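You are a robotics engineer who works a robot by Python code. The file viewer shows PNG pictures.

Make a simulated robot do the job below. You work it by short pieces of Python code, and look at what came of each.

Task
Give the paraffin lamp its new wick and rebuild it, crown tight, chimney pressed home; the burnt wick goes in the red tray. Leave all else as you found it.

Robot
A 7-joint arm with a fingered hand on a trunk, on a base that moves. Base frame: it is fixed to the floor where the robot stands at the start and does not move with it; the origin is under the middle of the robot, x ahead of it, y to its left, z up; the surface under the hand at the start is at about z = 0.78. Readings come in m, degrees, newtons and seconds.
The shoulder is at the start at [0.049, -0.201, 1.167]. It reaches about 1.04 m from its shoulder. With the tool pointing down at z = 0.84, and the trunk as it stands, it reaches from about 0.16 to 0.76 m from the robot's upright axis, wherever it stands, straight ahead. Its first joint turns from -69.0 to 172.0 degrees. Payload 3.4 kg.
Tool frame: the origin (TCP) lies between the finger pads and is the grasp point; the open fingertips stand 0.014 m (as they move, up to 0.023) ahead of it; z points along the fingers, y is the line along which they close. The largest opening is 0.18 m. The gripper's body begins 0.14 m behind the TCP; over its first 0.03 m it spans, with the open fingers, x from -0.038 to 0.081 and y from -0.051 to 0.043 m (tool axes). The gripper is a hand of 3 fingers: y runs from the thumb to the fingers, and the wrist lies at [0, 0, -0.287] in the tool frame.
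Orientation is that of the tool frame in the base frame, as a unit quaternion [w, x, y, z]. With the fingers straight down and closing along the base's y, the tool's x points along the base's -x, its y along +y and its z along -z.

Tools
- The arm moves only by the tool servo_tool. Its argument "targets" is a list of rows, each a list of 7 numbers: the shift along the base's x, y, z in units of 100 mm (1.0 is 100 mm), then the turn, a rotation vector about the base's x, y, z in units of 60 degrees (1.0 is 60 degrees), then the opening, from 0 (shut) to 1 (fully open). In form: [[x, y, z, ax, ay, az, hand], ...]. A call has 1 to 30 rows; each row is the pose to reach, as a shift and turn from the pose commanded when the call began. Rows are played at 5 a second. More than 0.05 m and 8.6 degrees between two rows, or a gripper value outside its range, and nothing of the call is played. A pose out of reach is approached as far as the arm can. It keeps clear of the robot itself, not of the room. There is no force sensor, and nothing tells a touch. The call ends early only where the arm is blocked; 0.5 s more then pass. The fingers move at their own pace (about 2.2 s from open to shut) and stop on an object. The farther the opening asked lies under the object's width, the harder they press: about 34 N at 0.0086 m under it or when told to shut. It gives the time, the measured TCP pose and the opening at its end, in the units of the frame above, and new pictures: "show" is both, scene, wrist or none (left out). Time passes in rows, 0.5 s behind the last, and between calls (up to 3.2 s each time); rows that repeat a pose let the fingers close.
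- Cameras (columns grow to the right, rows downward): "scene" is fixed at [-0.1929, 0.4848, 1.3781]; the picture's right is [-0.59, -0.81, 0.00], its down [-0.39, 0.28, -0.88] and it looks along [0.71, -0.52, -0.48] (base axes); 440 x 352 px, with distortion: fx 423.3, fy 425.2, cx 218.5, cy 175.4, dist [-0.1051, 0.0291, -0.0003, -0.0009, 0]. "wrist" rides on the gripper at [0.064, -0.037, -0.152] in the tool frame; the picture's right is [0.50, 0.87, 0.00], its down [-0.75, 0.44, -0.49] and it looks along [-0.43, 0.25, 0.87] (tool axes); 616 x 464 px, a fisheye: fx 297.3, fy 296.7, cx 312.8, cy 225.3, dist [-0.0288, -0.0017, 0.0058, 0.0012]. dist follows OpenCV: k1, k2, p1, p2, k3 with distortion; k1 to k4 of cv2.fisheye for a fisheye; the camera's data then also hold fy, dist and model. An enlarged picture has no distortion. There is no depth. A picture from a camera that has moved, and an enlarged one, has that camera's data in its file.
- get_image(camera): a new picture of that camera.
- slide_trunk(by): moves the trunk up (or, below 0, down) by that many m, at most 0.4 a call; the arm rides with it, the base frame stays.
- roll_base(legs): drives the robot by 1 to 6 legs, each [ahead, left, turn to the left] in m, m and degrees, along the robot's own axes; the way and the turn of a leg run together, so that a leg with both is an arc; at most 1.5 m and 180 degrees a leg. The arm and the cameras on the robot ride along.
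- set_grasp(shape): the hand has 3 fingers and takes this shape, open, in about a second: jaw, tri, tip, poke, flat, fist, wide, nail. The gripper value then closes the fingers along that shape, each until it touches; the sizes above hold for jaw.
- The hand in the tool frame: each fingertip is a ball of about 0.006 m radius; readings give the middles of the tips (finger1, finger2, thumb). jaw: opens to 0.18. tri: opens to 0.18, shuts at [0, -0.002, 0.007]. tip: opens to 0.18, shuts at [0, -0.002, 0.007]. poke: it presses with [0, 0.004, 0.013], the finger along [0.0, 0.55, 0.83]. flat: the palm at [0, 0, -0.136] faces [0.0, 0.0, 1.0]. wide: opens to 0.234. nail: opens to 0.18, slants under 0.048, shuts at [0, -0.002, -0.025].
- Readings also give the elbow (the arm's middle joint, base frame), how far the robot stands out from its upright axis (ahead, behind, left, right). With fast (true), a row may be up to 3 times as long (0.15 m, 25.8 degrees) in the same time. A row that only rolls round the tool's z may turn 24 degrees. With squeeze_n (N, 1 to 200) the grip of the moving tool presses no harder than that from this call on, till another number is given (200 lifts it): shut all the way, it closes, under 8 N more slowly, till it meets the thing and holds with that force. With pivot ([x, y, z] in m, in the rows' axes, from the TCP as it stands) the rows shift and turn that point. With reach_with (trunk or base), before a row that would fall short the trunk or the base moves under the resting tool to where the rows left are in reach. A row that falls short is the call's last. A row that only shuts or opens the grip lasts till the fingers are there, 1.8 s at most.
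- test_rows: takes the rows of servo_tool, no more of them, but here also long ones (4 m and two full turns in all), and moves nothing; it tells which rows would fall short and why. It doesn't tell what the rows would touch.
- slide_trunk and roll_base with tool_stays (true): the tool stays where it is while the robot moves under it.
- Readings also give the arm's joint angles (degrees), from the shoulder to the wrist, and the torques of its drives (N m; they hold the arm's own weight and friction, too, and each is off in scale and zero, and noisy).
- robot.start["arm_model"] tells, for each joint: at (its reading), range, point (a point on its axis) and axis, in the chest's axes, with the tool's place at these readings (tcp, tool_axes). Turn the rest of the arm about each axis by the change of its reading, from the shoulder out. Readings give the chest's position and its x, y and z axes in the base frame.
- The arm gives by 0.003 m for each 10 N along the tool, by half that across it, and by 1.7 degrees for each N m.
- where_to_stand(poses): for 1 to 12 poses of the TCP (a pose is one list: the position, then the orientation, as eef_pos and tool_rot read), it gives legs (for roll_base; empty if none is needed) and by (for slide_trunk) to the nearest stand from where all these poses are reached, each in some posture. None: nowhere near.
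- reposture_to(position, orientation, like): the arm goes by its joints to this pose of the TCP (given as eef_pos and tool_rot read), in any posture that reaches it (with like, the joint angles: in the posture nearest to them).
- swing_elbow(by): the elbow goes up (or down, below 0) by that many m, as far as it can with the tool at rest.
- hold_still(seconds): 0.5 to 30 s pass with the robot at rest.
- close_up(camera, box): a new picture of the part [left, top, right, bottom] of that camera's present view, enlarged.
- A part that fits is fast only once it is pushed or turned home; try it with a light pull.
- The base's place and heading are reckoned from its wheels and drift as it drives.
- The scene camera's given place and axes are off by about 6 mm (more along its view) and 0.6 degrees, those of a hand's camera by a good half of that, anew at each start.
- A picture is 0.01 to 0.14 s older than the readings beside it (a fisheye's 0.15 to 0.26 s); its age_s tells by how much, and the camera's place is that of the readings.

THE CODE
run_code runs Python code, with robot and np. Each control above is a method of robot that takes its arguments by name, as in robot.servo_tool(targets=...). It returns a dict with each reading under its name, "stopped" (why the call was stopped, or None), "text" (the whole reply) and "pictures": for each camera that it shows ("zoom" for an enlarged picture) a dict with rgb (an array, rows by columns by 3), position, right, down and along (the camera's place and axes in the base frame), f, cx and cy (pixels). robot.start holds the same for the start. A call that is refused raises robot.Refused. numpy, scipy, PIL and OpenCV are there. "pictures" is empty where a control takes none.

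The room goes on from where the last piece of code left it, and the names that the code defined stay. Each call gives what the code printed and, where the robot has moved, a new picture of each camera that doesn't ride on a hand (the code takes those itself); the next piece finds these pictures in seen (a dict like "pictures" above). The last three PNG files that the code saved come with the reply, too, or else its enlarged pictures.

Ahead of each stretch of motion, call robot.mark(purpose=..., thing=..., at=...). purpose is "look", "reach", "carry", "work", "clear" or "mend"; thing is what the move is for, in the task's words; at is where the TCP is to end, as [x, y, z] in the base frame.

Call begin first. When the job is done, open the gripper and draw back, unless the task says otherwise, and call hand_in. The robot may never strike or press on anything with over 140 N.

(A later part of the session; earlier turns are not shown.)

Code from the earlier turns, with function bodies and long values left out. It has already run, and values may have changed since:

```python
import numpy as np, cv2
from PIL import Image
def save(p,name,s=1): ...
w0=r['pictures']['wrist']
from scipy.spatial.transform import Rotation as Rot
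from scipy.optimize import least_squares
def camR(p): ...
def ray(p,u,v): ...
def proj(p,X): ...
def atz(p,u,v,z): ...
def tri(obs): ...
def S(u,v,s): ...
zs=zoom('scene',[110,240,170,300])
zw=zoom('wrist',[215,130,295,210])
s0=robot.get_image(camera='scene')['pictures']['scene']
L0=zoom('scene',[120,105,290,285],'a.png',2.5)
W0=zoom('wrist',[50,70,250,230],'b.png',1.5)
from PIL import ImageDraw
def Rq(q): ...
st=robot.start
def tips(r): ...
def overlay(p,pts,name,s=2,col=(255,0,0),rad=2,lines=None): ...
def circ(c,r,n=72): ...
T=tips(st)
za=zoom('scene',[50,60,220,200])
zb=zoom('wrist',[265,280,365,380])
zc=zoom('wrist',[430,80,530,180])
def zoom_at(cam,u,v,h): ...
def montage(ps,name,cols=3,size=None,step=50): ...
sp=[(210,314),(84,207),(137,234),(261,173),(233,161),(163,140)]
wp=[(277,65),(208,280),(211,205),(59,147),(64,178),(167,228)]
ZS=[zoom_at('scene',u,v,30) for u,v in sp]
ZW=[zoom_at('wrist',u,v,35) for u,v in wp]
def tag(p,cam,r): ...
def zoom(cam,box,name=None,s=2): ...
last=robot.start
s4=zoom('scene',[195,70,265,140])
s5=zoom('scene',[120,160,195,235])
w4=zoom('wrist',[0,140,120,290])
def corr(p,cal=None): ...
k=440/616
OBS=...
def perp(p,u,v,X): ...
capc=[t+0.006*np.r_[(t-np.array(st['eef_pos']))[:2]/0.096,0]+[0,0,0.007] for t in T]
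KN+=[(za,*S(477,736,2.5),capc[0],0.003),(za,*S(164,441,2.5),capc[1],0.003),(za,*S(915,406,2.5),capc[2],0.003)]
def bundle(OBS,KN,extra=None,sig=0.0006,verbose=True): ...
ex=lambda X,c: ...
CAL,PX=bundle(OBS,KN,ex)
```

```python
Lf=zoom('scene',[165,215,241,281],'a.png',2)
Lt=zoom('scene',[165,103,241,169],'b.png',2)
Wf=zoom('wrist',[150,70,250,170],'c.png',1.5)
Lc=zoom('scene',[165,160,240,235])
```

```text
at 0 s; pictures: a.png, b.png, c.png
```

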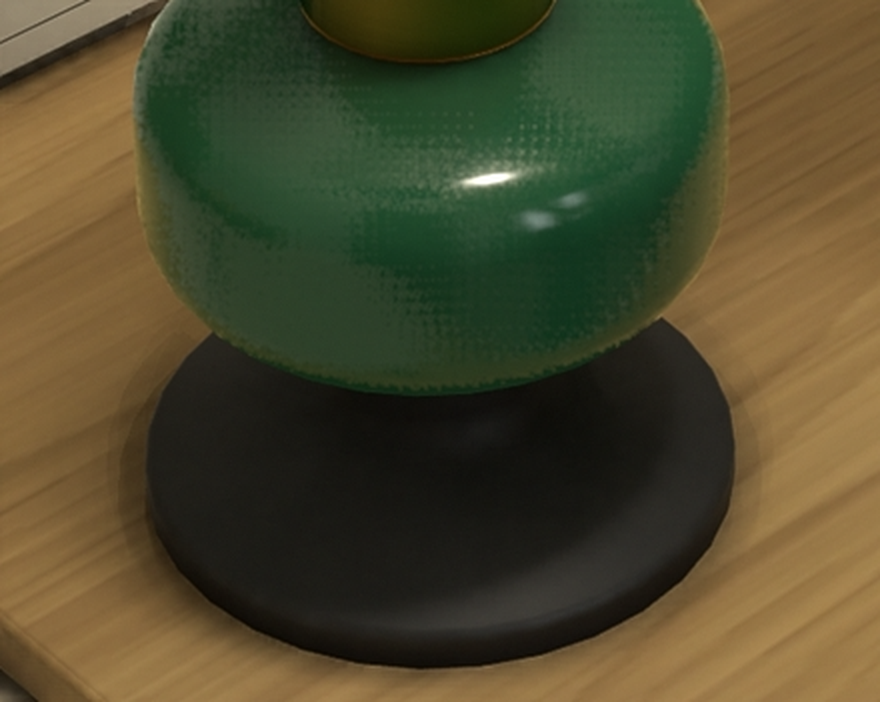

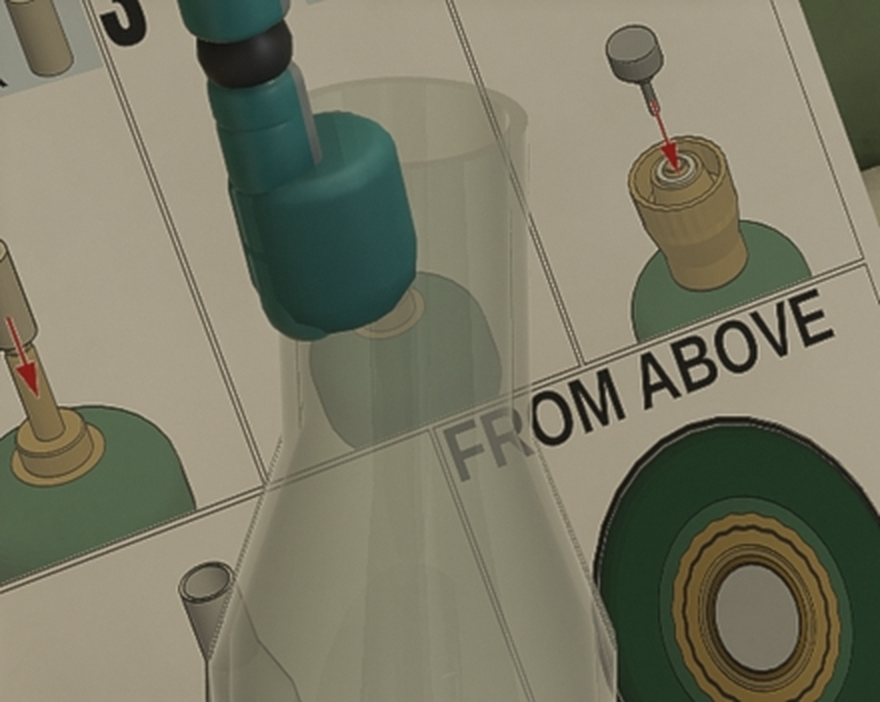

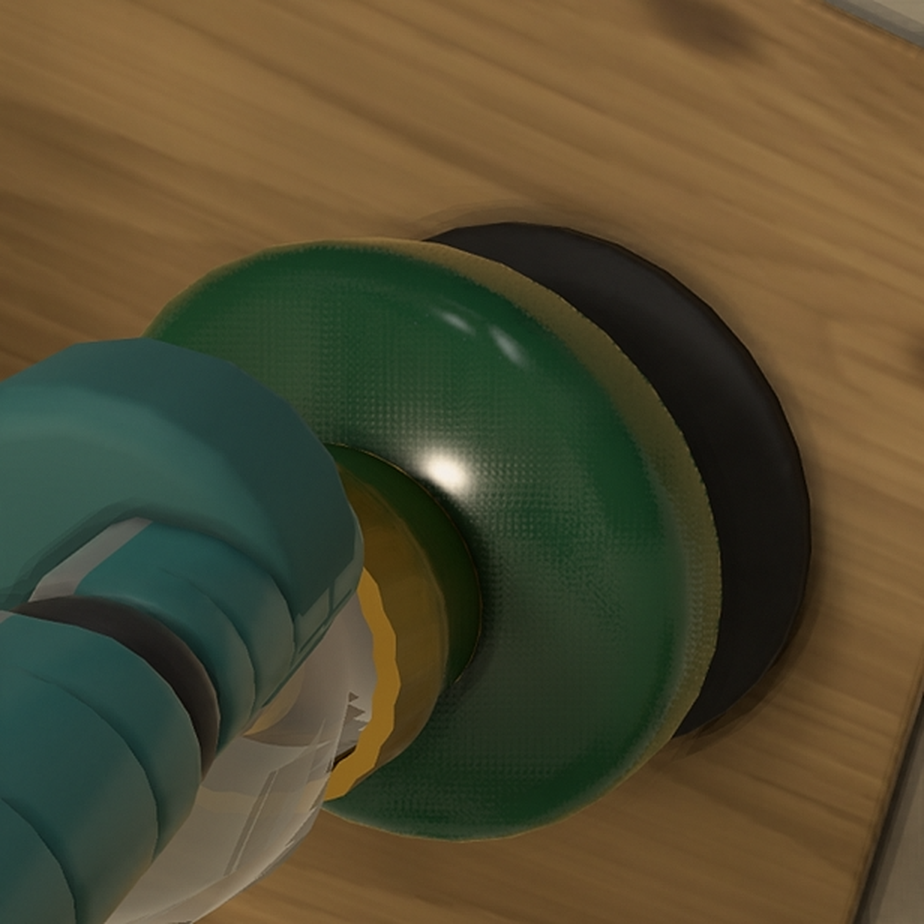

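```python
def fitcircles(C,x0,cal=None,axis=None):
    names=list(C)
    def f(x):
        res=[]; ax=x[:2] if axis is None else np.array(axis)
        for i,n in enumerate(names):
            z,r=x[2+2*i:4+2*i]
            for p,u,v in C[n]:
                P=atz(corr(p,cal),u,v,z); res.append(np.linalg.norm(P[:2]-ax)-r)
        if axis is not None: res+=list(x[:2]-axis)
        return np.array(res)*1000
    s=least_squares(f,x0,x_scale=0.001,loss='soft_l1')
    print('axis',np.round(s.x[:2],4),'rms',np.sqrt(np.mean(s.fun**2)))
    for i,n in enumerate(names): print(n,np.round(s.x[2+2*i:4+2*i],4))
    return s.x
def P_(p,s,pts): return [(p,*S(u,v,s)) for u,v in pts]
CI={
'footbot':P_(Lf,2,[(149,515),(178,575),(270,637),(420,667),(560,647),(670,587),(725,515)])+P_(Wf,1.5,[(598,238),(700,297),(777,397),(810,510),(795,620)]),
'crownbot':P_(Lf,2,[(303,14),(350,50),(420,63),(500,48),(550,12)])+P_(Wf,1.5,[(345,444),(420,487),(470,555),(481,620),(462,675)]),
'crowntop':P_(Lc,2,[(278,305),(296,341),(350,365),(430,375),(500,365),(552,340),(576,295),(570,268),(287,268)])+P_(Wf,1.5,[(372,577),(396,635),(400,685),(378,757),(340,798)]),
'sprtop':P_(Lc,2,[(349,200),(425,158),(503,198),(428,238),(372,171),(480,170)]),
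'chimtop':P_(Lt,2,[(320,87),(400,77),(470,84),(515,100),(528,120),(510,146),(450,162)])+P_(W0,1.5,[(245,608),(258,578),(262,650),(300,688)]),
}
x=fitcircles(CI,[0.37,0.1,0.793,0.055,0.91,0.022,0.95,0.027,0.97,0.014,1.09,0.02])
LX=x[:2]
cs=[circ([*LX,x[2+2*i]],x[3+2*i]) for i in range(5)]
overlay(corr(L0),None,'a.png',2.5,lines=cs); overlay(corr(W0),None,'b.png',1.5,lines=cs)
# profile from silhouette points in the scene camera
def sil(p,u,v,ax):
    o,d=ray(corr(p),u,v); t=((np.array(ax)-o[:2])@d[:2])/(d[:2]@d[:2]); P=o+t*d
    return round(P[2],4), round(float(np.cross(d[:2]/np.linalg.norm(d[:2]),P[:2]-ax)),4)
for n,pp in dict(neckL=(Lt,281,420),neckR=(Lt,531,410),neckR2=(Lt,527,130),bulgeL=(Lt,208,680),bulgeR=(Lt,617,660),bL=(Lc,241,50),bR=(Lc,601,45),b2L=(Lc,250,170),b2R=(Lc,597,160),cL=(Lc,305,290),cR=(Lc,549,290),crL=(Lc,287,395),crR=(Lc,573,390),c2L=(Lc,317,465),c2R=(Lc,550,455),spL=(Lc,351,243),spR=(Lc,503,240),inL=(Lc,349,293),inR=(Lc,507,290)).items():
    print(n,sil(pp[0],*S(pp[1],pp[2],2),LX))
```

```text
axis [0.3927 0.1101] rms 0.5022146334422959
footbot [0.7909 0.06  ]
crownbot [0.9037 0.0246]
crowntop [0.9545 0.0309]
sprtop [0.9774 0.0159]
chimtop [1.1108 0.0215]
neckL (np.float64(1.0582), 0.0211)
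neckR (np.float64(1.0589), -0.0212)
neckR2 (np.float64(1.1091), -0.0212)
bulgeL (np.float64(1.0097), 0.0357)
bulgeR (np.float64(1.0114), -0.0356)
bL (np.float64(1.013), 0.0355)
bR (np.float64(1.012), -0.0356)
b2L (np.float64(0.9859), 0.0349)
b2R (np.float64(0.9859), -0.0347)
cL (np.float64(0.9571), 0.0251)
cR (np.float64(0.9553), -0.0248)
crL (np.float64(0.9322), 0.0298)
crR (np.float64(0.9312), -0.0295)
c2L (np.float64(0.9144), 0.0243)
c2R (np.float64(0.9151), -0.0246)
spL (np.float64(0.9675), 0.0153)
spR (np.float64(0.9672), -0.0155)
inL (np.float64(0.9558), 0.0161)
inR (np.float64(0.9553), -0.0162)
at 0 s; pictures: a.png, b.png
```

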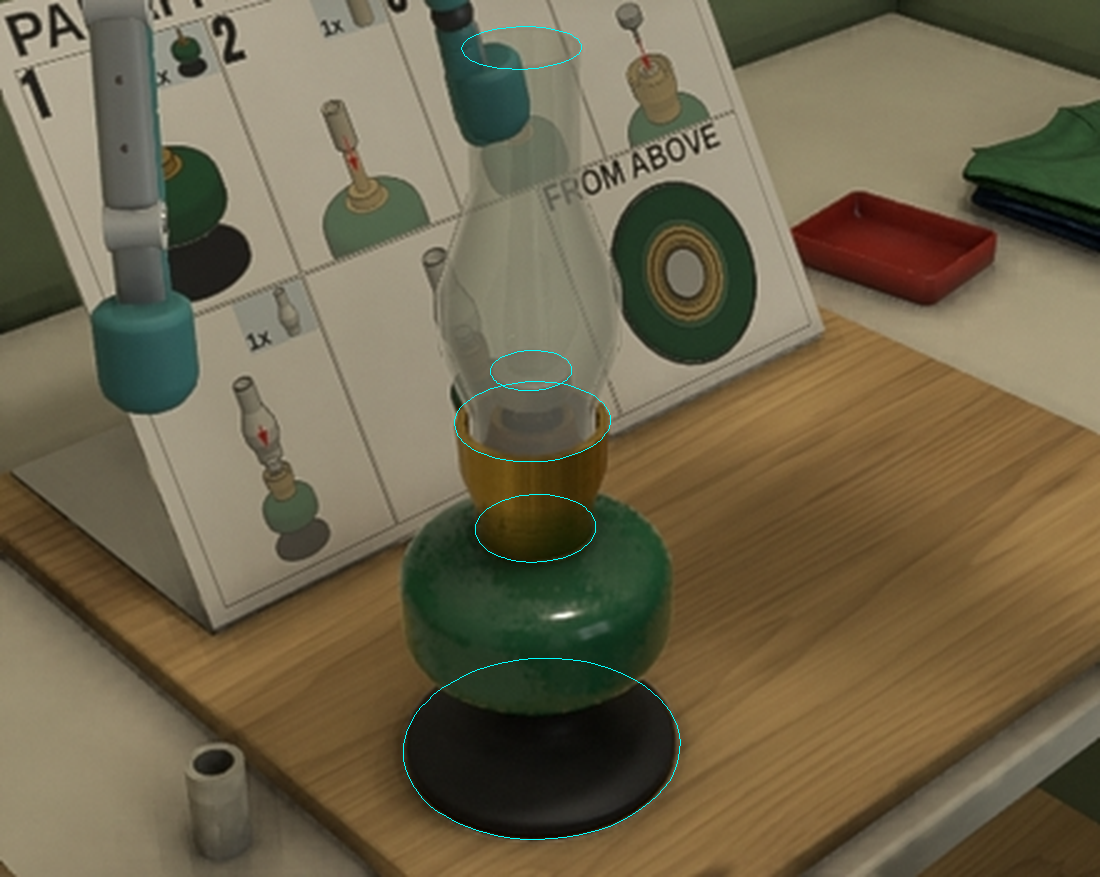

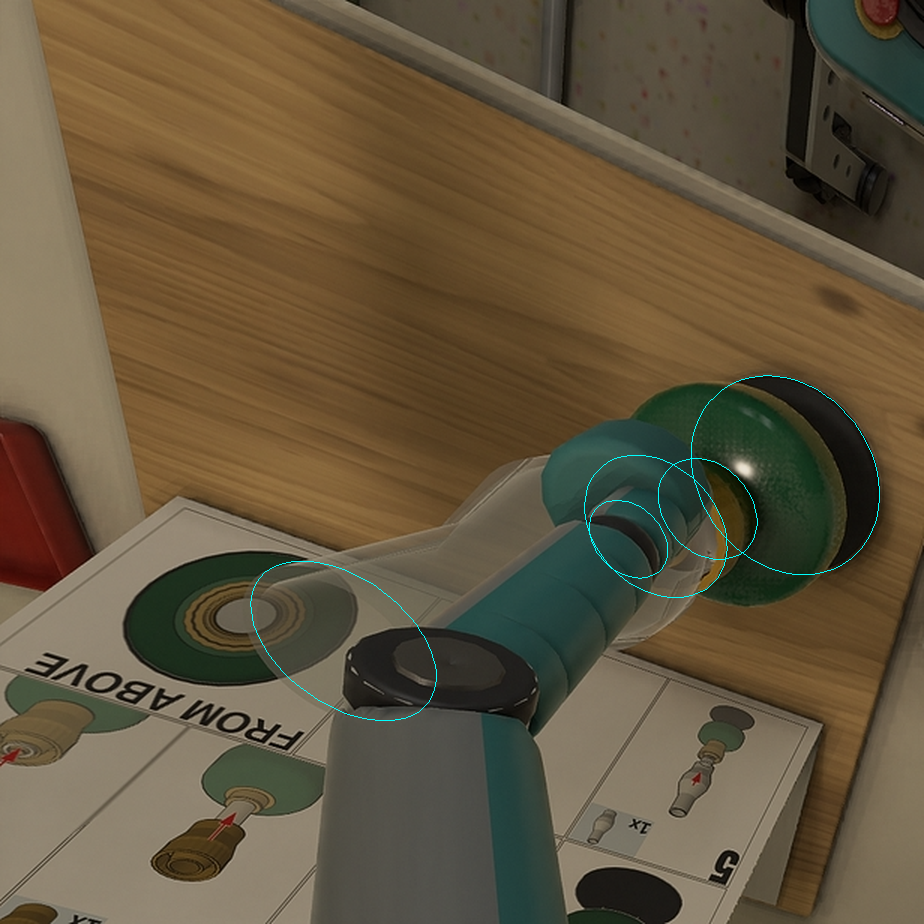

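```python
Zt=zoom('scene',[248,135,304,175],'a.png',2)
R0=Rot.from_quat([0,1,0,0])
def RY(yaw): return Rot.from_euler('z',yaw,degrees=True)*R0
def row(p,R,g,p0,Rr):
    return list((np.array(p)-p0)/0.1)+list(np.degrees((R*Rr.inv()).as_rotvec())/60)+[g]
p0=np.array(st['eef_pos']); Rr=Rq(st['tool_rot'])
def test(wps):
    r=robot.test_rows(targets=[row(p,RY(y),0.5,p0,Rr) for p,y in wps]); print(r['text']); return r
lx,ly=LX
r=test([((lx,ly,1.15),60),((lx,ly,1.085),60),((lx,ly,1.17),60),((0.42,-0.12,1.15),60),((0.42,-0.12,0.94),60),((0.42,-0.12,1.03),60),((lx,ly,1.03),60),((lx,ly,0.97),60),((0.434,0.243,1.03),60),((0.434,0.243,0.81),60),((0.434,0.243,1.03),60),((0.62,-0.37,1.03),60),((0.62,-0.37,0.81),60)])
print(r.keys())
for uv in [(185,409-351),(262,358-351),(430,408-351),(350,463-351)]:
    print(atz(corr(ZS[3]),*uv,0.80))
print(tri([(corr(ZS[3]),350,463-351),(corr(w4),*S(362,148,1.5))]), tri([(corr(ZS[3]),430,408-351),(corr(w4),*S(196,112,1.5))]),tri([(corr(ZS[3]),262,357-351),(corr(w4),*S(293,295,1.5))]))
print('card top-left',atz(corr(za),*S(256,302,2.5),1.055))
for uv in [(525,783),(209,517),(872,520),(660,424)]: print(atz(corr(s0),*S(*uv,2.5),0.792))
```

```text
every row is in reach
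fingertips at the last pose, as now bent (base frame): [[0.536, -0.416, 0.804], [0.619, -0.272, 0.804], [0.702, -0.416, 0.803]]
dict_keys(['stopped', 'text', 'every row is in reach', 'fingertips at the last pose, as now bent (base frame)', 'pictures'])
[ 0.70484176 -0.2937852   0.8       ]
[ 0.72955822 -0.36999767  0.8       ]
[ 0.62897931 -0.39944189  0.8       ]
[ 0.60682629 -0.32076205  0.8       ]
(array([ 0.60149526, -0.3151016 ,  0.80368897]), [np.float64(0.00027985951882092045), np.float64(0.0002798595188207328)]) (array([ 0.62894758, -0.39908424,  0.79983925]), [np.float64(0.00034570800811462113), np.float64(0.00034570800811434385)]) (array([ 0.7308785 , -0.37049939,  0.79949257]), [np.float64(0.0006876784305221509), np.float64(0.0006876784305219897)])
card top-left [0.70719521 0.20677544 1.055     ]
[0.25832197 0.18590826 0.792     ]
[0.73605097 0.24712426 0.792     ]
[ 0.33623058 -0.29239605  0.792     ]
[ 0.61830375 -0.25421245  0.792     ]
at 0 s; pictures: scene, a.png
```

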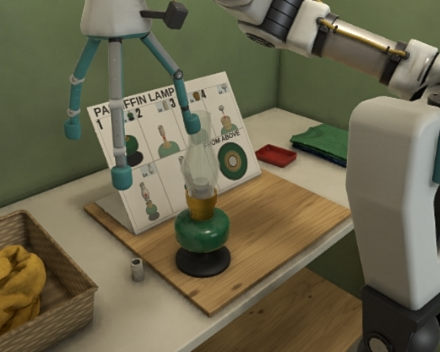

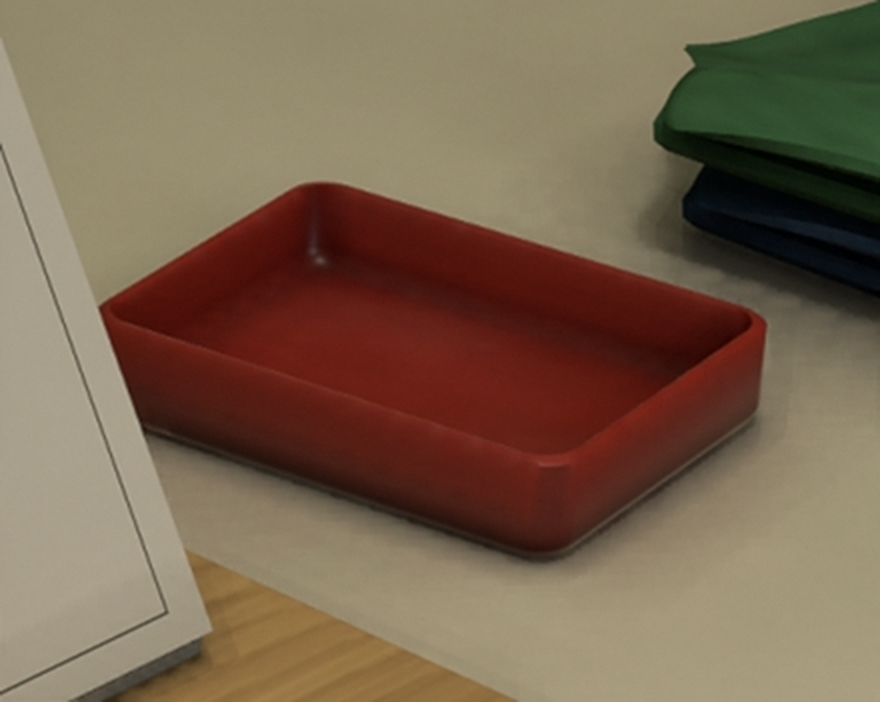

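```python
AM=st['arm_model']; q0=np.array(AM['at']); RNG=np.array(AM['range'])
def fk(q,rd):
    R=Rot.identity(); t=np.zeros(3); pts=[]
    for i in range(7):
        a=np.array(AM['axis'][i]); a=a/np.linalg.norm(a); c=np.array(AM['point'][i]); Ri=Rot.from_rotvec(a*np.radians(q[i]-q0[i]))
        pts.append(R.apply(c)+t)
        t=R.apply(c-Ri.apply(c))+t; R=R*Ri
    C=np.array(rd['chest axes']).T; cp=np.array(rd['chest position'])
    p=C@(R.apply(AM['tcp'])+t)+cp; M=C@R.as_matrix()@np.array(AM['tool_axes']).T
    return p,Rot.from_matrix(M),[C@x+cp for x in pts]
print(fk(q0,st)[0],fk(q0,st)[1].as_quat())
def ik(p,R,rd,qs,ez=None):
    def f(q):
        P,Rr_,pts=fk(q,rd); r=list((P-p)*1000)+list((Rr_*R.inv()).as_rotvec()*300)
        r+=list((q-qs)*0.001)
        if ez is not None: r.append((pts[3][2]-ez)*100)
        return r
    s=least_squares(f,np.clip(qs,RNG[:,0]+.01,RNG[:,1]-.01),bounds=(RNG[:,0],RNG[:,1])); return s.x,s.cost,fk(s.x,rd)[2][3]
for z in (1.17,1.085,0.94):
    for ez in (1.1,1.2,1.3,1.4):
        q,c,e=ik(np.array([lx,ly,z]),RY(60),st,q0,ez); print(z,ez,np.round(q),round(c,2),np.round(e,3))

# ---- motion helpers
CP=np.array([0.304,0.2805,1.1377]); CY=0.0; CG=1.0   # commanded position, yaw, opening
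def yaw_of(r):
    v=(Rq(r['tool_rot'])*R0.inv()); return np.degrees(v.as_rotvec())
def plan(wps,vmax=0.22,wmax=40,blend=0.03,acc=0.5):
    # wps: (x,y,z,yaw,grip[,speed]); rounded corners, eased ends
    P=[np.r_[CP,CY,CG]]+[np.array(w[:5],float) for w in wps]; V=[(w[5] if len(w)>5 else vmax) for w in wps]
    pts=[P[0]]; vs=[V[0]]
    def seg(a,b,v,n=60):
        for t in np.linspace(0,1,n+1)[1:]: pts.append(a+(b-a)*t); vs.append(v)
    cur=P[0]
    for i in range(1,len(P)):
        if i<len(P)-1:
            l1=np.linalg.norm(P[i][:3]-P[i-1][:3]); l2=np.linalg.norm(P[i+1][:3]-P[i][:3])
            b=min(blend,0.5*l1,0.5*l2)
            if b>1e-4:
                A=P[i]+(P[i-1]-P[i])*b/l1; B=P[i]+(P[i+1]-P[i])*b/l2
                seg(cur,A,V[i-1])
                for t in np.linspace(0,1,21)[1:]: pts.append((1-t)**2*A+2*t*(1-t)*P[i]+t*t*B); vs.append(V[i-1]*(1-t)+V[i]*t)
                cur=B; continue
        seg(cur,P[i],V[i-1]); cur=P[i]
    pts=np.array(pts); vs=np.array(vs); d=np.diff(pts,axis=0)
    dl=np.linalg.norm(d[:,:3],axis=1)
    dt=np.maximum.reduce([dl/vs[1:],np.abs(d[:,3])/wmax,np.abs(d[:,4])/0.45,np.full(len(d),1e-6)])
    ds=np.maximum.reduce([dl,np.abs(d[:,3])*0.003,np.abs(d[:,4])*0.1,np.full(len(d),1e-9)])
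    v=np.r_[0.02,ds/dt]; v[-1]=min(v[-1],0.02)
    for i in range(1,len(v)): v[i]=min(v[i],np.sqrt(v[i-1]**2+2*acc*ds[i-1]))
    for i in range(len(v)-2,-1,-1): v[i]=min(v[i],np.sqrt(v[i+1]**2+2*acc*ds[i]))
    dt=np.maximum(dt,ds/((v[1:]+v[:-1])/2)); tt=np.r_[0,np.cumsum(dt)]
    n=max(1,int(np.ceil(tt[-1]/0.2))); ts=np.linspace(0,tt[-1],n+1)[1:]
    return np.array([np.interp(ts,tt,pts[:,k]) for k in range(5)]).T
def rows_of(S_):
    out=[]
    for s in S_:
        dy=s[3]-CY
        out.append([float(x) for x in (s[:3]-CP)/0.1]+[0.,0.,float(dy/60),float(np.clip(s[4],0,1))])
    return out
def report(r):
    print('t',r['time'],'stop',r['stopped'],'pos',r['eef_pos'],'cmd',np.round(CP,4),round(CY,1),'rot',np.round(yaw_of(r),2),'w',r['gripper_width'])
    print(' q',r['joint angles'],'tau',r['joint torques'],'elbow',r['elbow'],'chest',r['chest position'])
def play(S_,**kw):
    global CP,CY,CG,last
    S_=np.array(S_,float)
    while len(S_):
        n=min(30,len(S_))
        while abs(S_[n-1][3]-CY)>178: n-=1
        r=robot.servo_tool(targets=rows_of(S_[:n]),**kw); last=r
        CP=S_[n-1][:3].copy(); CY=S_[n-1][3]; CG=S_[n-1][4]; S_=S_[n:]
        if r['stopped']: print('STOPPED',r['text']); break
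    report(r); return r
def go(wps,squeeze_n=None,**kw):
    return play(plan(wps,**kw),**({} if squeeze_n is None else dict(squeeze_n=squeeze_n)))
def img(cam,name=None,s=1.5):
    r=robot.get_image(camera=cam); p=tag(r['pictures'][cam],cam,last)
    if name: save(p,name,s)
    return p
def zoomP(cam,P,h,name=None,s=2):
    p=img(cam); u,v=proj(corr(p),np.array(P,float))[0]
    W,H=(440,352) if cam=='scene' else (616,464)
    l=int(np.clip(round(u-h),0,W-2*h)); t=int(np.clip(round(v-h),0,H-2*h))
    return zoom(cam,[l,t,l+2*h,t+2*h],name,s)
def tipcircle(r):
    t=np.array(r['fingertips']); A=np.c_[2*t[:,:2],np.ones(3)]; s=np.linalg.solve(A,(t[:,:2]**2).sum(1))
    c=np.r_[s[:2],t[:,2].mean()]; rad=np.sqrt(s[2]+s[0]**2+s[1]**2)
    return c,rad,np.array(r['eef_pos'])+Rq(r['tool_rot']).apply(c)
print(np.round(plan([(0.33,0.23,1.16,18,0.85),(lx,ly,1.16,60,0.5),(lx,ly,1.14,60,0.45)]),3))
```

```text
[0.30028901 0.28210029 1.13893682] [-1.99467889e-04  9.99999313e-01  3.48798943e-05  1.15423997e-03]
1.17 1.1 [ 112.    7.  -59.  106.  117. -115.  -40.] 183.93 [ 0.414 -0.22   1.29 ]
1.17 1.2 [ 112.    7.  -59.  106.  117. -115.  -40.] 43.06 [ 0.413 -0.219  1.292]
1.17 1.3 [ 113.    7.  -60.  106.  118. -114.  -40.] 0.0 [ 0.41  -0.222  1.3  ]
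1.17 1.4 [132.  12. -80. 105. 129. -96. -52.] 0.01 [ 0.352 -0.25   1.4  ]
1.085 1.1 [ 100.    7.  -60.  115.  108. -115.  -36.] 62.62 [ 0.431 -0.22   1.211]
1.085 1.2 [ 100.    7.  -60.  115.  108. -115.  -36.] 0.84 [ 0.431 -0.22   1.213]
1.085 1.3 [114.  12. -74. 115. 116. -99. -42.] 0.0 [ 0.407 -0.25   1.3  ]
1.085 1.4 [133.  13. -91. 114. 127. -82. -52.] 0.01 [ 0.352 -0.254  1.4  ]
0.94 1.1 [  84.    9.  -70.  124.   90. -111.  -38.] 0.0 [ 0.427 -0.234  1.1  ]
0.94 1.2 [100.  13. -84. 123.  98. -94. -39.] 0.0 [ 0.429 -0.256  1.2  ]
0.94 1.3 [116.  12. -97. 123. 106. -77. -42.] 0.01 [ 0.407 -0.251  1.3  ]
0.94 1.4 [ 134.    6. -112.  122.  119.  -58.  -50.] 0.01 [ 0.356 -0.213  1.4  ]
[[ 0.309  0.271  1.142  3.505  0.971]
 [ 0.319  0.251  1.151 10.589  0.912]
 [ 0.33   0.23   1.157 17.854  0.851]
 [ 0.341  0.21   1.16  25.12   0.791]
 [ 0.351  0.189  1.16  32.385  0.73 ]
 [ 0.362  0.168  1.16  39.65   0.67 ]
 [ 0.373  0.147  1.16  46.916  0.609]
 [ 0.384  0.127  1.16  54.181  0.548]
 [ 0.393  0.11   1.152 59.97   0.48 ]
 [ 0.393  0.11   1.14  60.     0.45 ]]
at 0 s; pictures: none, as the robot has not moved
```

```python
robot.mark(purpose='reach',thing='chimney',at=[lx,ly,1.085])
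r=robot.slide_trunk(by=0.08); last=r; report(r)
CP=np.array(r['eef_pos']); print(r['chest axes'])
r=go([(lx-0.01,ly+0.02,1.18,50,0.55),(lx,ly,1.142,60,0.45)])
w1=img('wrist','a.png'); 
wz1=zoomP('wrist',[lx,ly,1.05],75,'b.png',1.5)
sz1=zoomP('scene',[lx,ly,1.12],45,'c.png',2)
print(r['fingertips'])
```

```text
t 1.7 stop None pos [0.3051, 0.282, 1.2179] cmd [0.304  0.2805 1.1377] 0.0 rot [-0.34 -0.11  0.11] w 0.1799
 q [106.1, -20.1, -59.1, 91.4, 105.2, -115.2, 28.5] tau [18.28, 2.43, 8.73, -1.65, -0.33, -0.23, 0.36] elbow [0.3682, -0.044, 1.3477] chest [0.0142, 0.0007, 1.2463]
[[0.9993, 0.0, -0.0371], [0.0, 1.0, 0.0001], [0.0371, -0.0001, 0.9993]]
t 4.9 stop None pos [0.3931, 0.1115, 1.1438] cmd [0.3927 0.1101 1.142 ] 60.0 rot [-0.12  0.   60.  ] w 0.081
 q [108.9, 11.6, -75.7, 114.2, 112.6, -99.0, -43.5] tau [21.26, 1.09, 9.07, -2.73, -0.4, -0.11, 0.38] elbow [0.3983, -0.2497, 1.3677] chest [0.0137, -0.0028, 1.248]
[[0.0407, 0.023, 0.0073], [-0.0409, 0.0226, 0.0065], [-0.0003, -0.0477, 0.0073]]
at 5 s; pictures: scene, a.png, b.png, c.png
```

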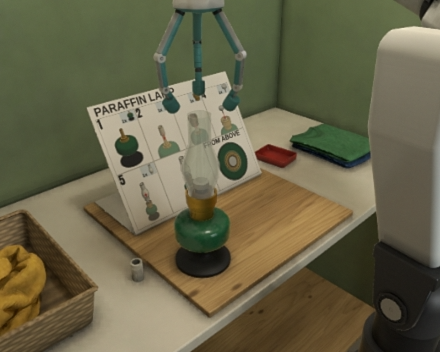

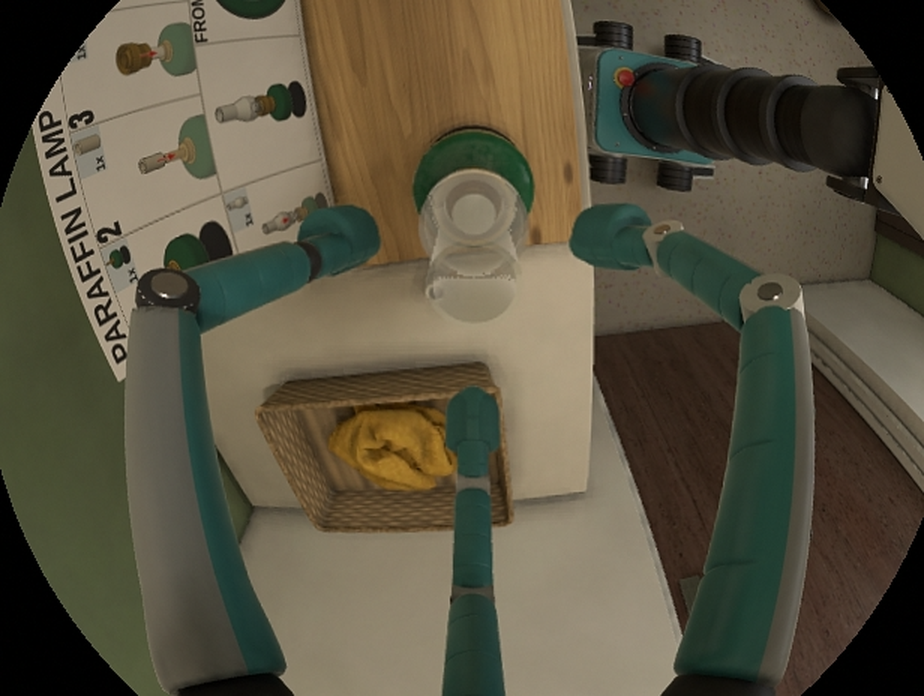

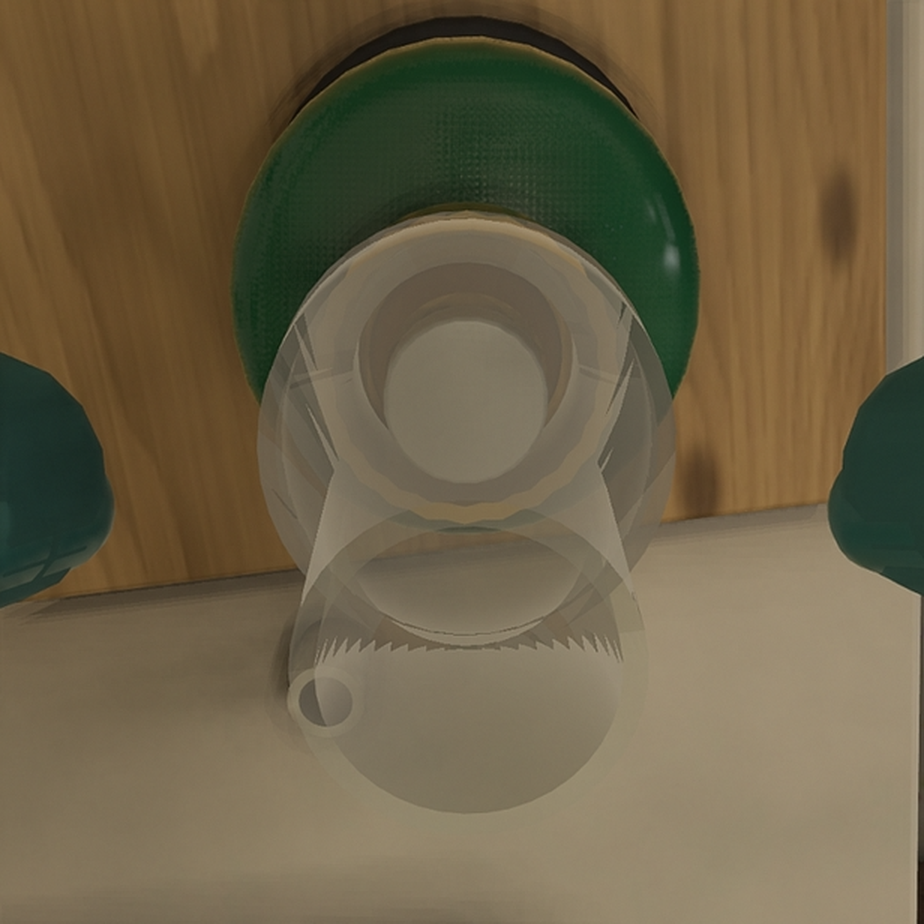

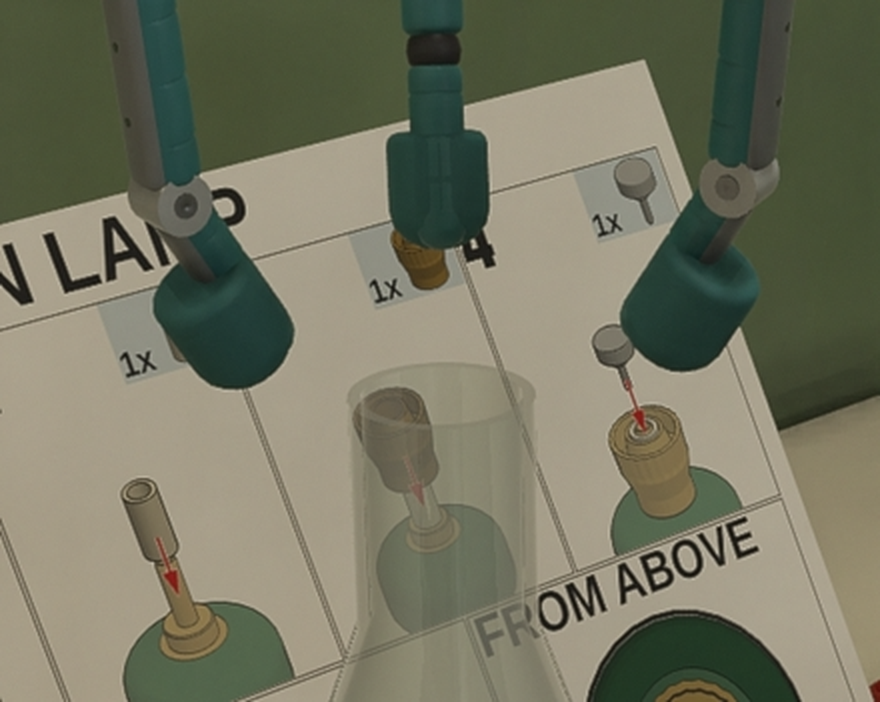

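```python
r1=last
names=['bcorner','ar4','ar5','f5','above','obl']
Z1=[zoomP('wrist',PX[n],30) for n in names]
def mk(ps,Ps):
    out=[]
    for p,P in zip(ps,Ps):
        a=np.array(p['rgb']).astype(np.uint8).copy()
        for u,v in proj(corr(p),np.atleast_2d(P)): cv2.circle(a,(int(round(u)),int(round(v))),3,(0,255,255),1)
        out.append(dict(rgb=a))
    return out
montage(mk(Z1,[PX[n] for n in names]),'a.png',size=440)
overlay(corr(wz1),np.r_[tips(r1),[PX['wick']]],'b.png',1.5,lines=cs)
overlay(corr(sz1),tips(r1),'c.png',2,lines=cs)
```

```text
a.png tile 440 440
at 5 s; pictures: a.png, b.png, c.png
```

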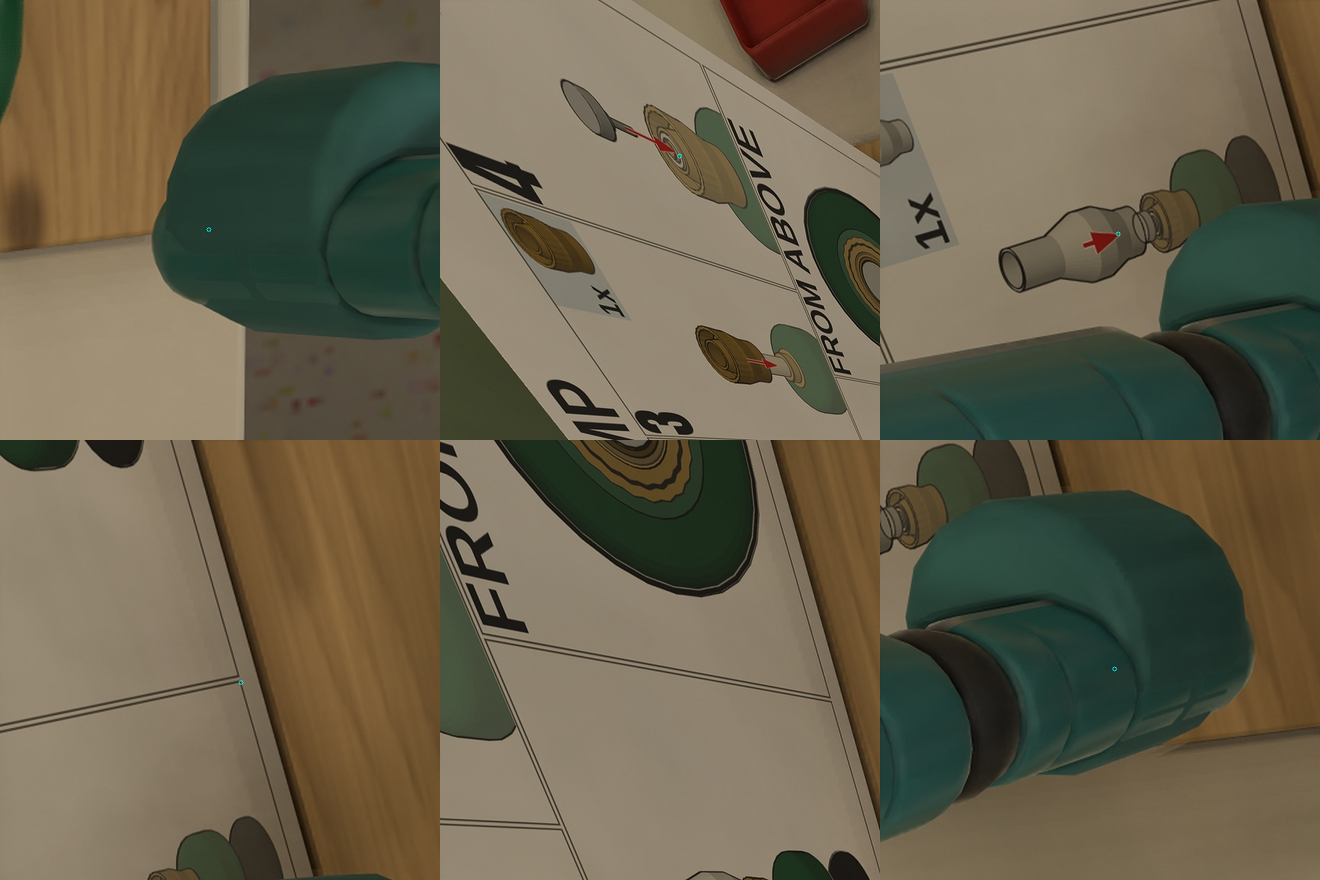

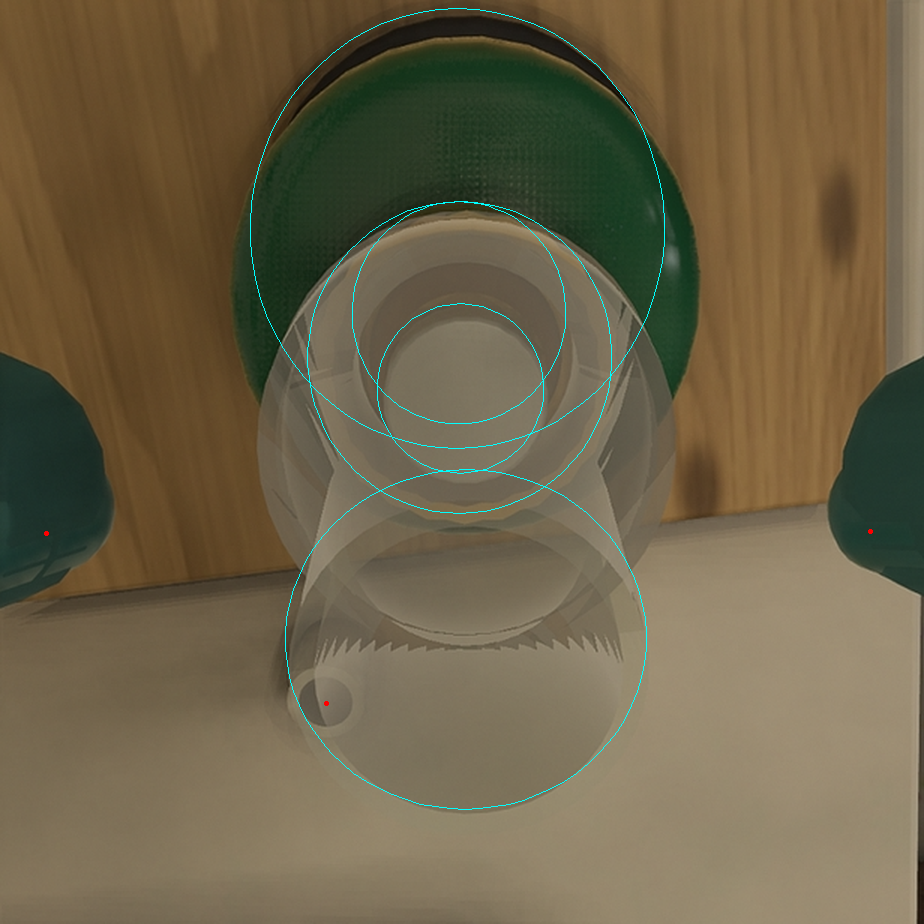

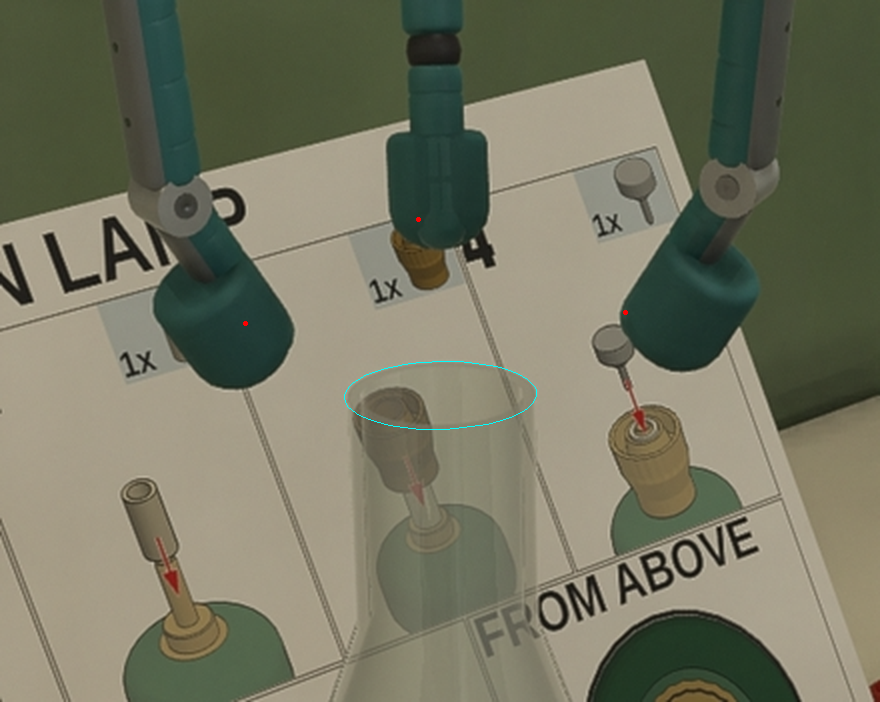

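```python
T1=tips(r1)
BW=[zoomP('wrist',t,26) for t in T1]; BS=[zoomP('scene',t,28) for t in T1[1:]]
montage(BW,'a.png',size=440)
sp1=zoomP('wrist',[lx,ly,0.977],40,'b.png',1.5)
ct1=zoomP('wrist',[lx,ly,1.108],42,'c.png',1.5)
print([b['f'] for b in BW])
```

```text
a.png tile 440 440
[2297.9, 2297.9, 2297.9]
at 5 s; pictures: a.png, b.png, c.png
```

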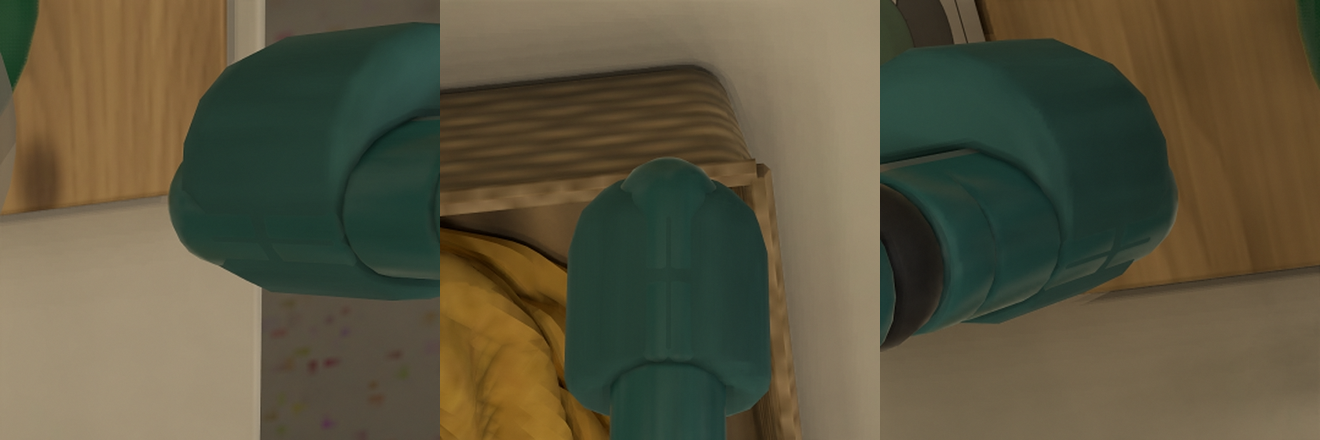

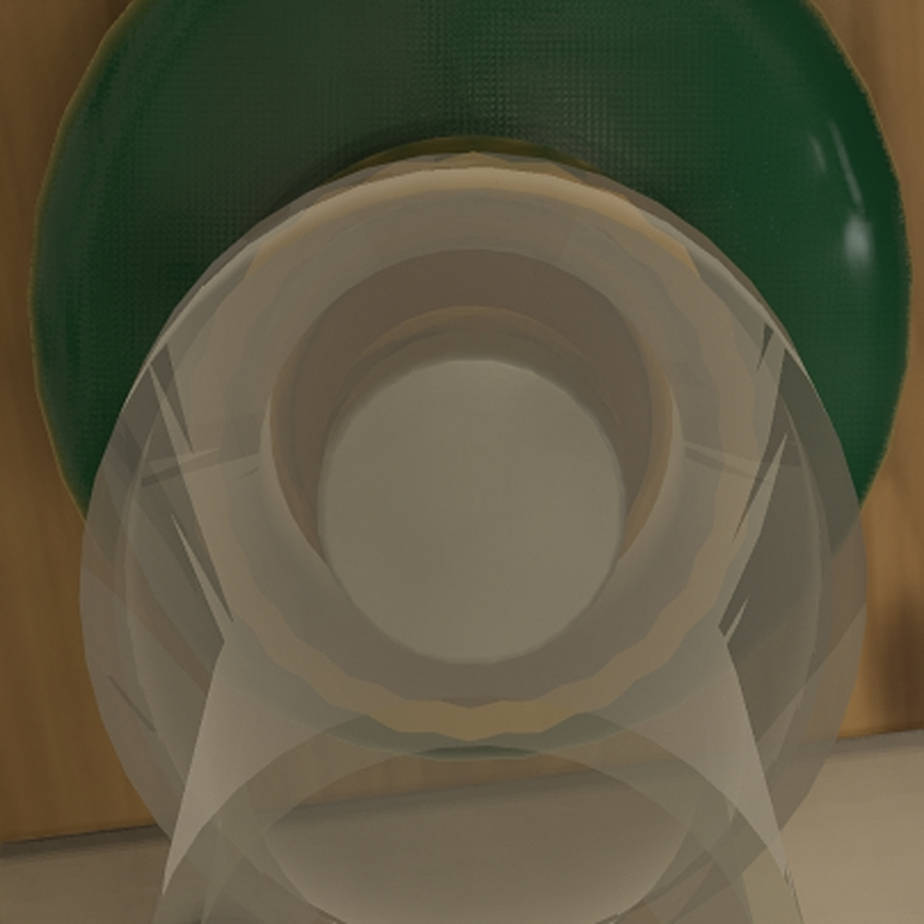

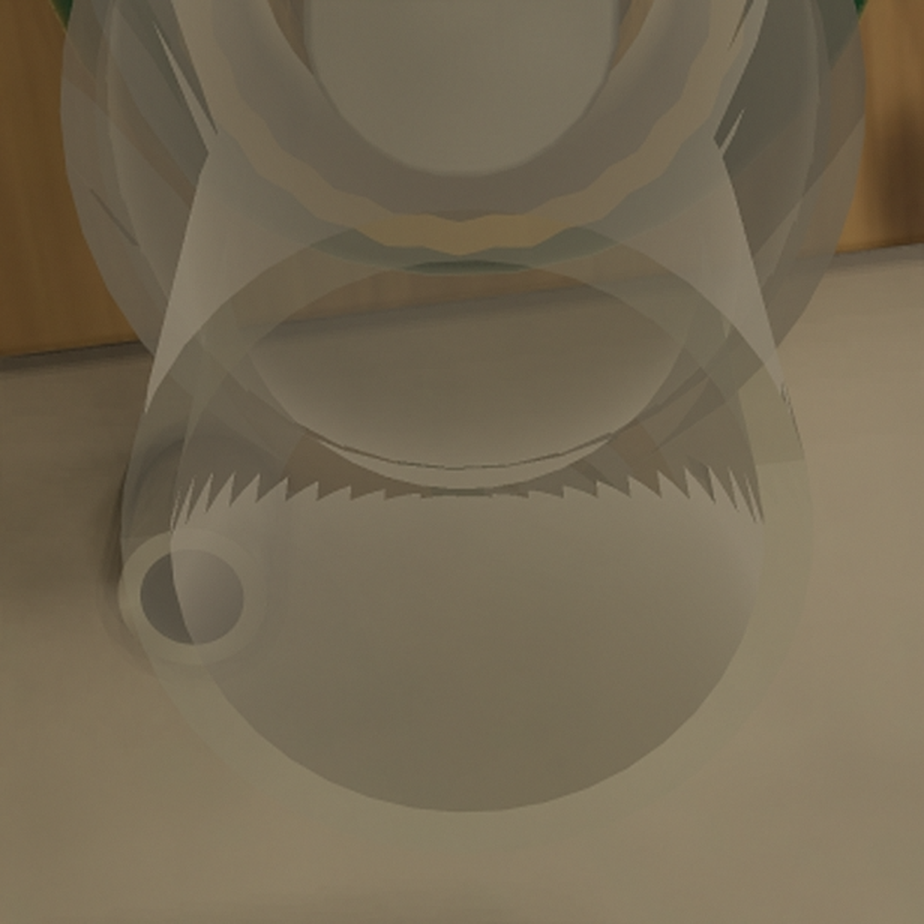

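```python
OBS['ar4'].append((Z1[1],*S(676-440,154,k))); OBS['ar5'].append((Z1[2],*S(1118-880,236,k))); OBS['f5'].append((Z1[3],*S(240,681-440,k)))
OBS['wick'].append((ct1,*S(192,597,1.5)))
KN=[(zb,*S(369,245,1.2),T[1],0.006)]
KN+=[(BW[0],*S(229,205,k),T1[0],0.003),(BW[1],*S(227,209,k),T1[1],0.003),(BW[2],*S(238,197,k),T1[2],0.003)]
KN+=[(sz1,*S(443,222,2),T1[2],0.0012),(sz1,*S(265,333,2),T1[1],0.0012),(sz1,*S(650,315,2),T1[0],0.0012)]
KN+=[(za,*S(477,736,2.5),capc[0],0.004),(za,*S(164,441,2.5),capc[1],0.004)]
CI['sprtop']+=P_(sp1,1.5,[(320,510),(472,360),(625,510),(472,663),(364,404),(580,404),(364,618),(580,618)])
CI['chimin']=P_(ct1,1.5,[(171,530),(765,530),(466,811),(466,260),(260,735),(675,735)])+P_(sz1,2,[(363,398),(522,394),(442,422),(442,370)])
CI['chimtop']=P_(sz1,2,[(348,398),(536,394),(442,429),(442,363),(380,372),(505,370)])+P_(ct1,1.5,[(122,530),(813,530),(466,857)])+CI['chimtop'][-4:]
CI['footbot']+=P_(wz1,1.5,[(465,15),(380,33),(555,37),(315,85),(615,85)])
CI['crownbot']+=P_(sp1,1.5,[(470,135),(380,152),(560,150)])
CI['crowntop']+=P_(sp1,1.5,[(472,742),(472,168)])
CP0={'footbot':(0.791,0.06),'crownbot':(0.904,0.0246),'crowntop':(0.9545,0.0305),'sprtop':(0.977,0.0155),'chimtop':(1.111,0.0212),'chimin':(1.111,0.018)}
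VP={}
def vkey(p): return tuple(np.round(p['tp'],4))
def corr(p,cal=None,vp=None):
    cal=CAL if cal is None else cal; vp=VP if vp is None else vp
    q=dict(p)
    if p['cam']=='scene':
        dR=Rot.from_rotvec(cal[0:3]); pos=np.array(p['position'])+cal[3:6]
    else:
        dR=Rot.from_rotvec(p['tR'].apply(cal[6:9])); pos=np.array(p['position'])+p['tR'].apply(cal[9:12])
        if vkey(p) in vp:
            e=vp[vkey(p)]; E=Rot.from_rotvec(e[:3]); dR=E*dR; pos=E.apply(pos-p['tp'])+p['tp']+e[3:]
    for k_ in('right','down','along'): q[k_]=dR.apply(np.array(p[k_],float))
    q['position']=pos
    return q
def bundle2(OBS,KN,CI,CP0,ax0,extra=None,sp=0.0006,sr=0.002):
    names=list(OBS); cn=list(CI)
    allobs=[o for n in names for o in OBS[n]]+[o[:3] for o in KN]+[o for n in cn for o in CI[n]]
    keys=sorted({vkey(o[0]) for o in allobs if o[0]['cam']=='wrist'}|{vkey(o[0]) for o in KN})
    O=np.array([ray(*o)[0] for o in allobs]); D=np.array([ray(*o)[1] for o in allobs])
    isw=np.array([o[0]['cam']=='wrist' for o in allobs]); TP=np.array([o[0]['tp'] for o in allobs])
    TR=Rot.from_quat([o[0]['tR'].as_quat() for o in allobs]); ki=np.array([keys.index(vkey(o[0])) if vkey(o[0]) in keys else 0 for o in allobs])
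    pi=np.array([i for i,n in enumerate(names) for o in OBS[n]]); ci=np.array([i for i,n in enumerate(cn) for o in CI[n]])
    n1=len(pi); n2=n1+len(KN); KP=np.array([o[3] for o in KN]); KS=np.array([o[4] for o in KN])
    X0=np.array([tri([(corr(p),u,v) for p,u,v in OBS[n]])[0] for n in names])
    def un(x):
        a=12+6*len(keys); b=a+3*len(names)
        return x[:12],x[12:a].reshape(-1,6),x[a:b].reshape(-1,3),x[b:b+2],x[b+2:].reshape(-1,2)
    def f(x,parts=False):
        cal,vp,X,ax,zr=un(x); E=Rot.from_rotvec(vp[ki,:3])
        Dw=E.apply(Rot.from_rotvec(TR.apply(cal[6:9])).apply(D)); Ow=E.apply(O+TR.apply(cal[9:12])-TP)+TP+vp[ki,3:]
        d=np.where(isw[:,None],Dw,Rot.from_rotvec(cal[:3]).apply(D)); o=np.where(isw[:,None],Ow,O+cal[3:6])
        sg=np.where(isw,0.0009,0.0005)
        w=X[pi]-o[:n1]; a=np.cross(w,d[:n1])/np.linalg.norm(w,axis=1)[:,None]/sg[:n1,None]
        Kc=E[n1:n2].apply(KP-TP[n1:n2])+TP[n1:n2]+vp[ki[n1:n2],3:]
        w=Kc-o[n1:n2]; b=np.cross(w,d[n1:n2])/np.linalg.norm(w,axis=1)[:,None]/KS[:,None]
        t=(zr[ci,0]-o[n2:,2])/d[n2:,2]; P=o[n2:]+d[n2:]*t[:,None]; c=(np.linalg.norm(P[:,:2]-ax,axis=1)-zr[ci,1])/t/(sg[n2:]*1.8)
        pr=np.r_[cal[0:3]/0.008,cal[3:6]/0.006,cal[6:9]/0.005,cal[9:12]/0.003,(vp[:,:3]/sr).ravel(),(vp[:,3:]/sp).ravel()]
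        if parts: return a,b,c
        return np.r_[a.ravel(),b.ravel(),c,pr,extra(dict(zip(names,X)),cal) if extra else []]
    x0=np.r_[CAL,np.zeros(6*len(keys)),X0.ravel(),ax0,np.array([CP0[n] for n in cn]).ravel()]
    s=least_squares(f,x0,loss='soft_l1',x_scale=0.001); cal,vp,X,ax,zr=un(s.x); a,b,c=f(s.x,True)
    print('cost',round(s.cost,1),'cal',np.round(cal*1000,1)); print('views',np.round(vp*1000,1)); print('axis',np.round(ax,4))
    for n,v in zip(cn,zr): print(n,np.round(v,4),'rms',np.round(np.sqrt(np.mean(c[ci==cn.index(n)]**2)),1))
    print('known',np.round(np.linalg.norm(b,axis=1),1),'pts',np.round(np.linalg.norm(a,axis=1),1))
    return cal,dict(zip(keys,vp)),dict(zip(names,X)),ax,dict(zip(cn,zr))
CAL,VP,PX,LX,CP0=bundle2(OBS,KN,CI,CP0,LX,ex)
print({n:np.round(PX[n],4) for n in ('wick','obl','bcorner','cfoot')})
```

```text
cost 35.3 cal [ 2.7 -2.2  9.1  7.8 -0.5 -8.9  5.  -4.9 -2.4 -4.4 -1.5  4.3]
views [[-0.7  1.7 -0.5 -0.2  0.7  0.3]
 [ 2.1 -0.3  0.4  0.2 -0.7 -0.2]]
axis [0.3934 0.1142]
footbot [0.7979 0.0582] rms 0.4
crownbot [0.9101 0.0247] rms 1.4
crowntop [0.9595 0.0303] rms 0.7
sprtop [0.9823 0.0151] rms 0.7
chimtop [1.113  0.0209] rms 0.7
chimin [1.1132 0.018 ] rms 1.2
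known [1.6 0.6 0.7 2.2 1.2 0.9 1.3 1.4 0.6] pts [0.9 1.4 0.7 0.8 0.1 0.1 0.2 0.2 0.2 0.2 0.3 0.2 0.3 0.3 0.4 0.7 0.4 0.2
 0.4 0.1 0.4 0.4 0.4 0.7 0.3 0.3 0.3 0.1 0.1 0.1]
{'wick': array([0.4352, 0.2444, 0.8238]), 'obl': array([0.5422, 0.1946, 0.8045]), 'bcorner': array([0.2628, 0.1874, 0.7959]), 'cfoot': array([0.7301, 0.2201, 0.8026])}
at 5 s; pictures: none, as the robot has not moved
```

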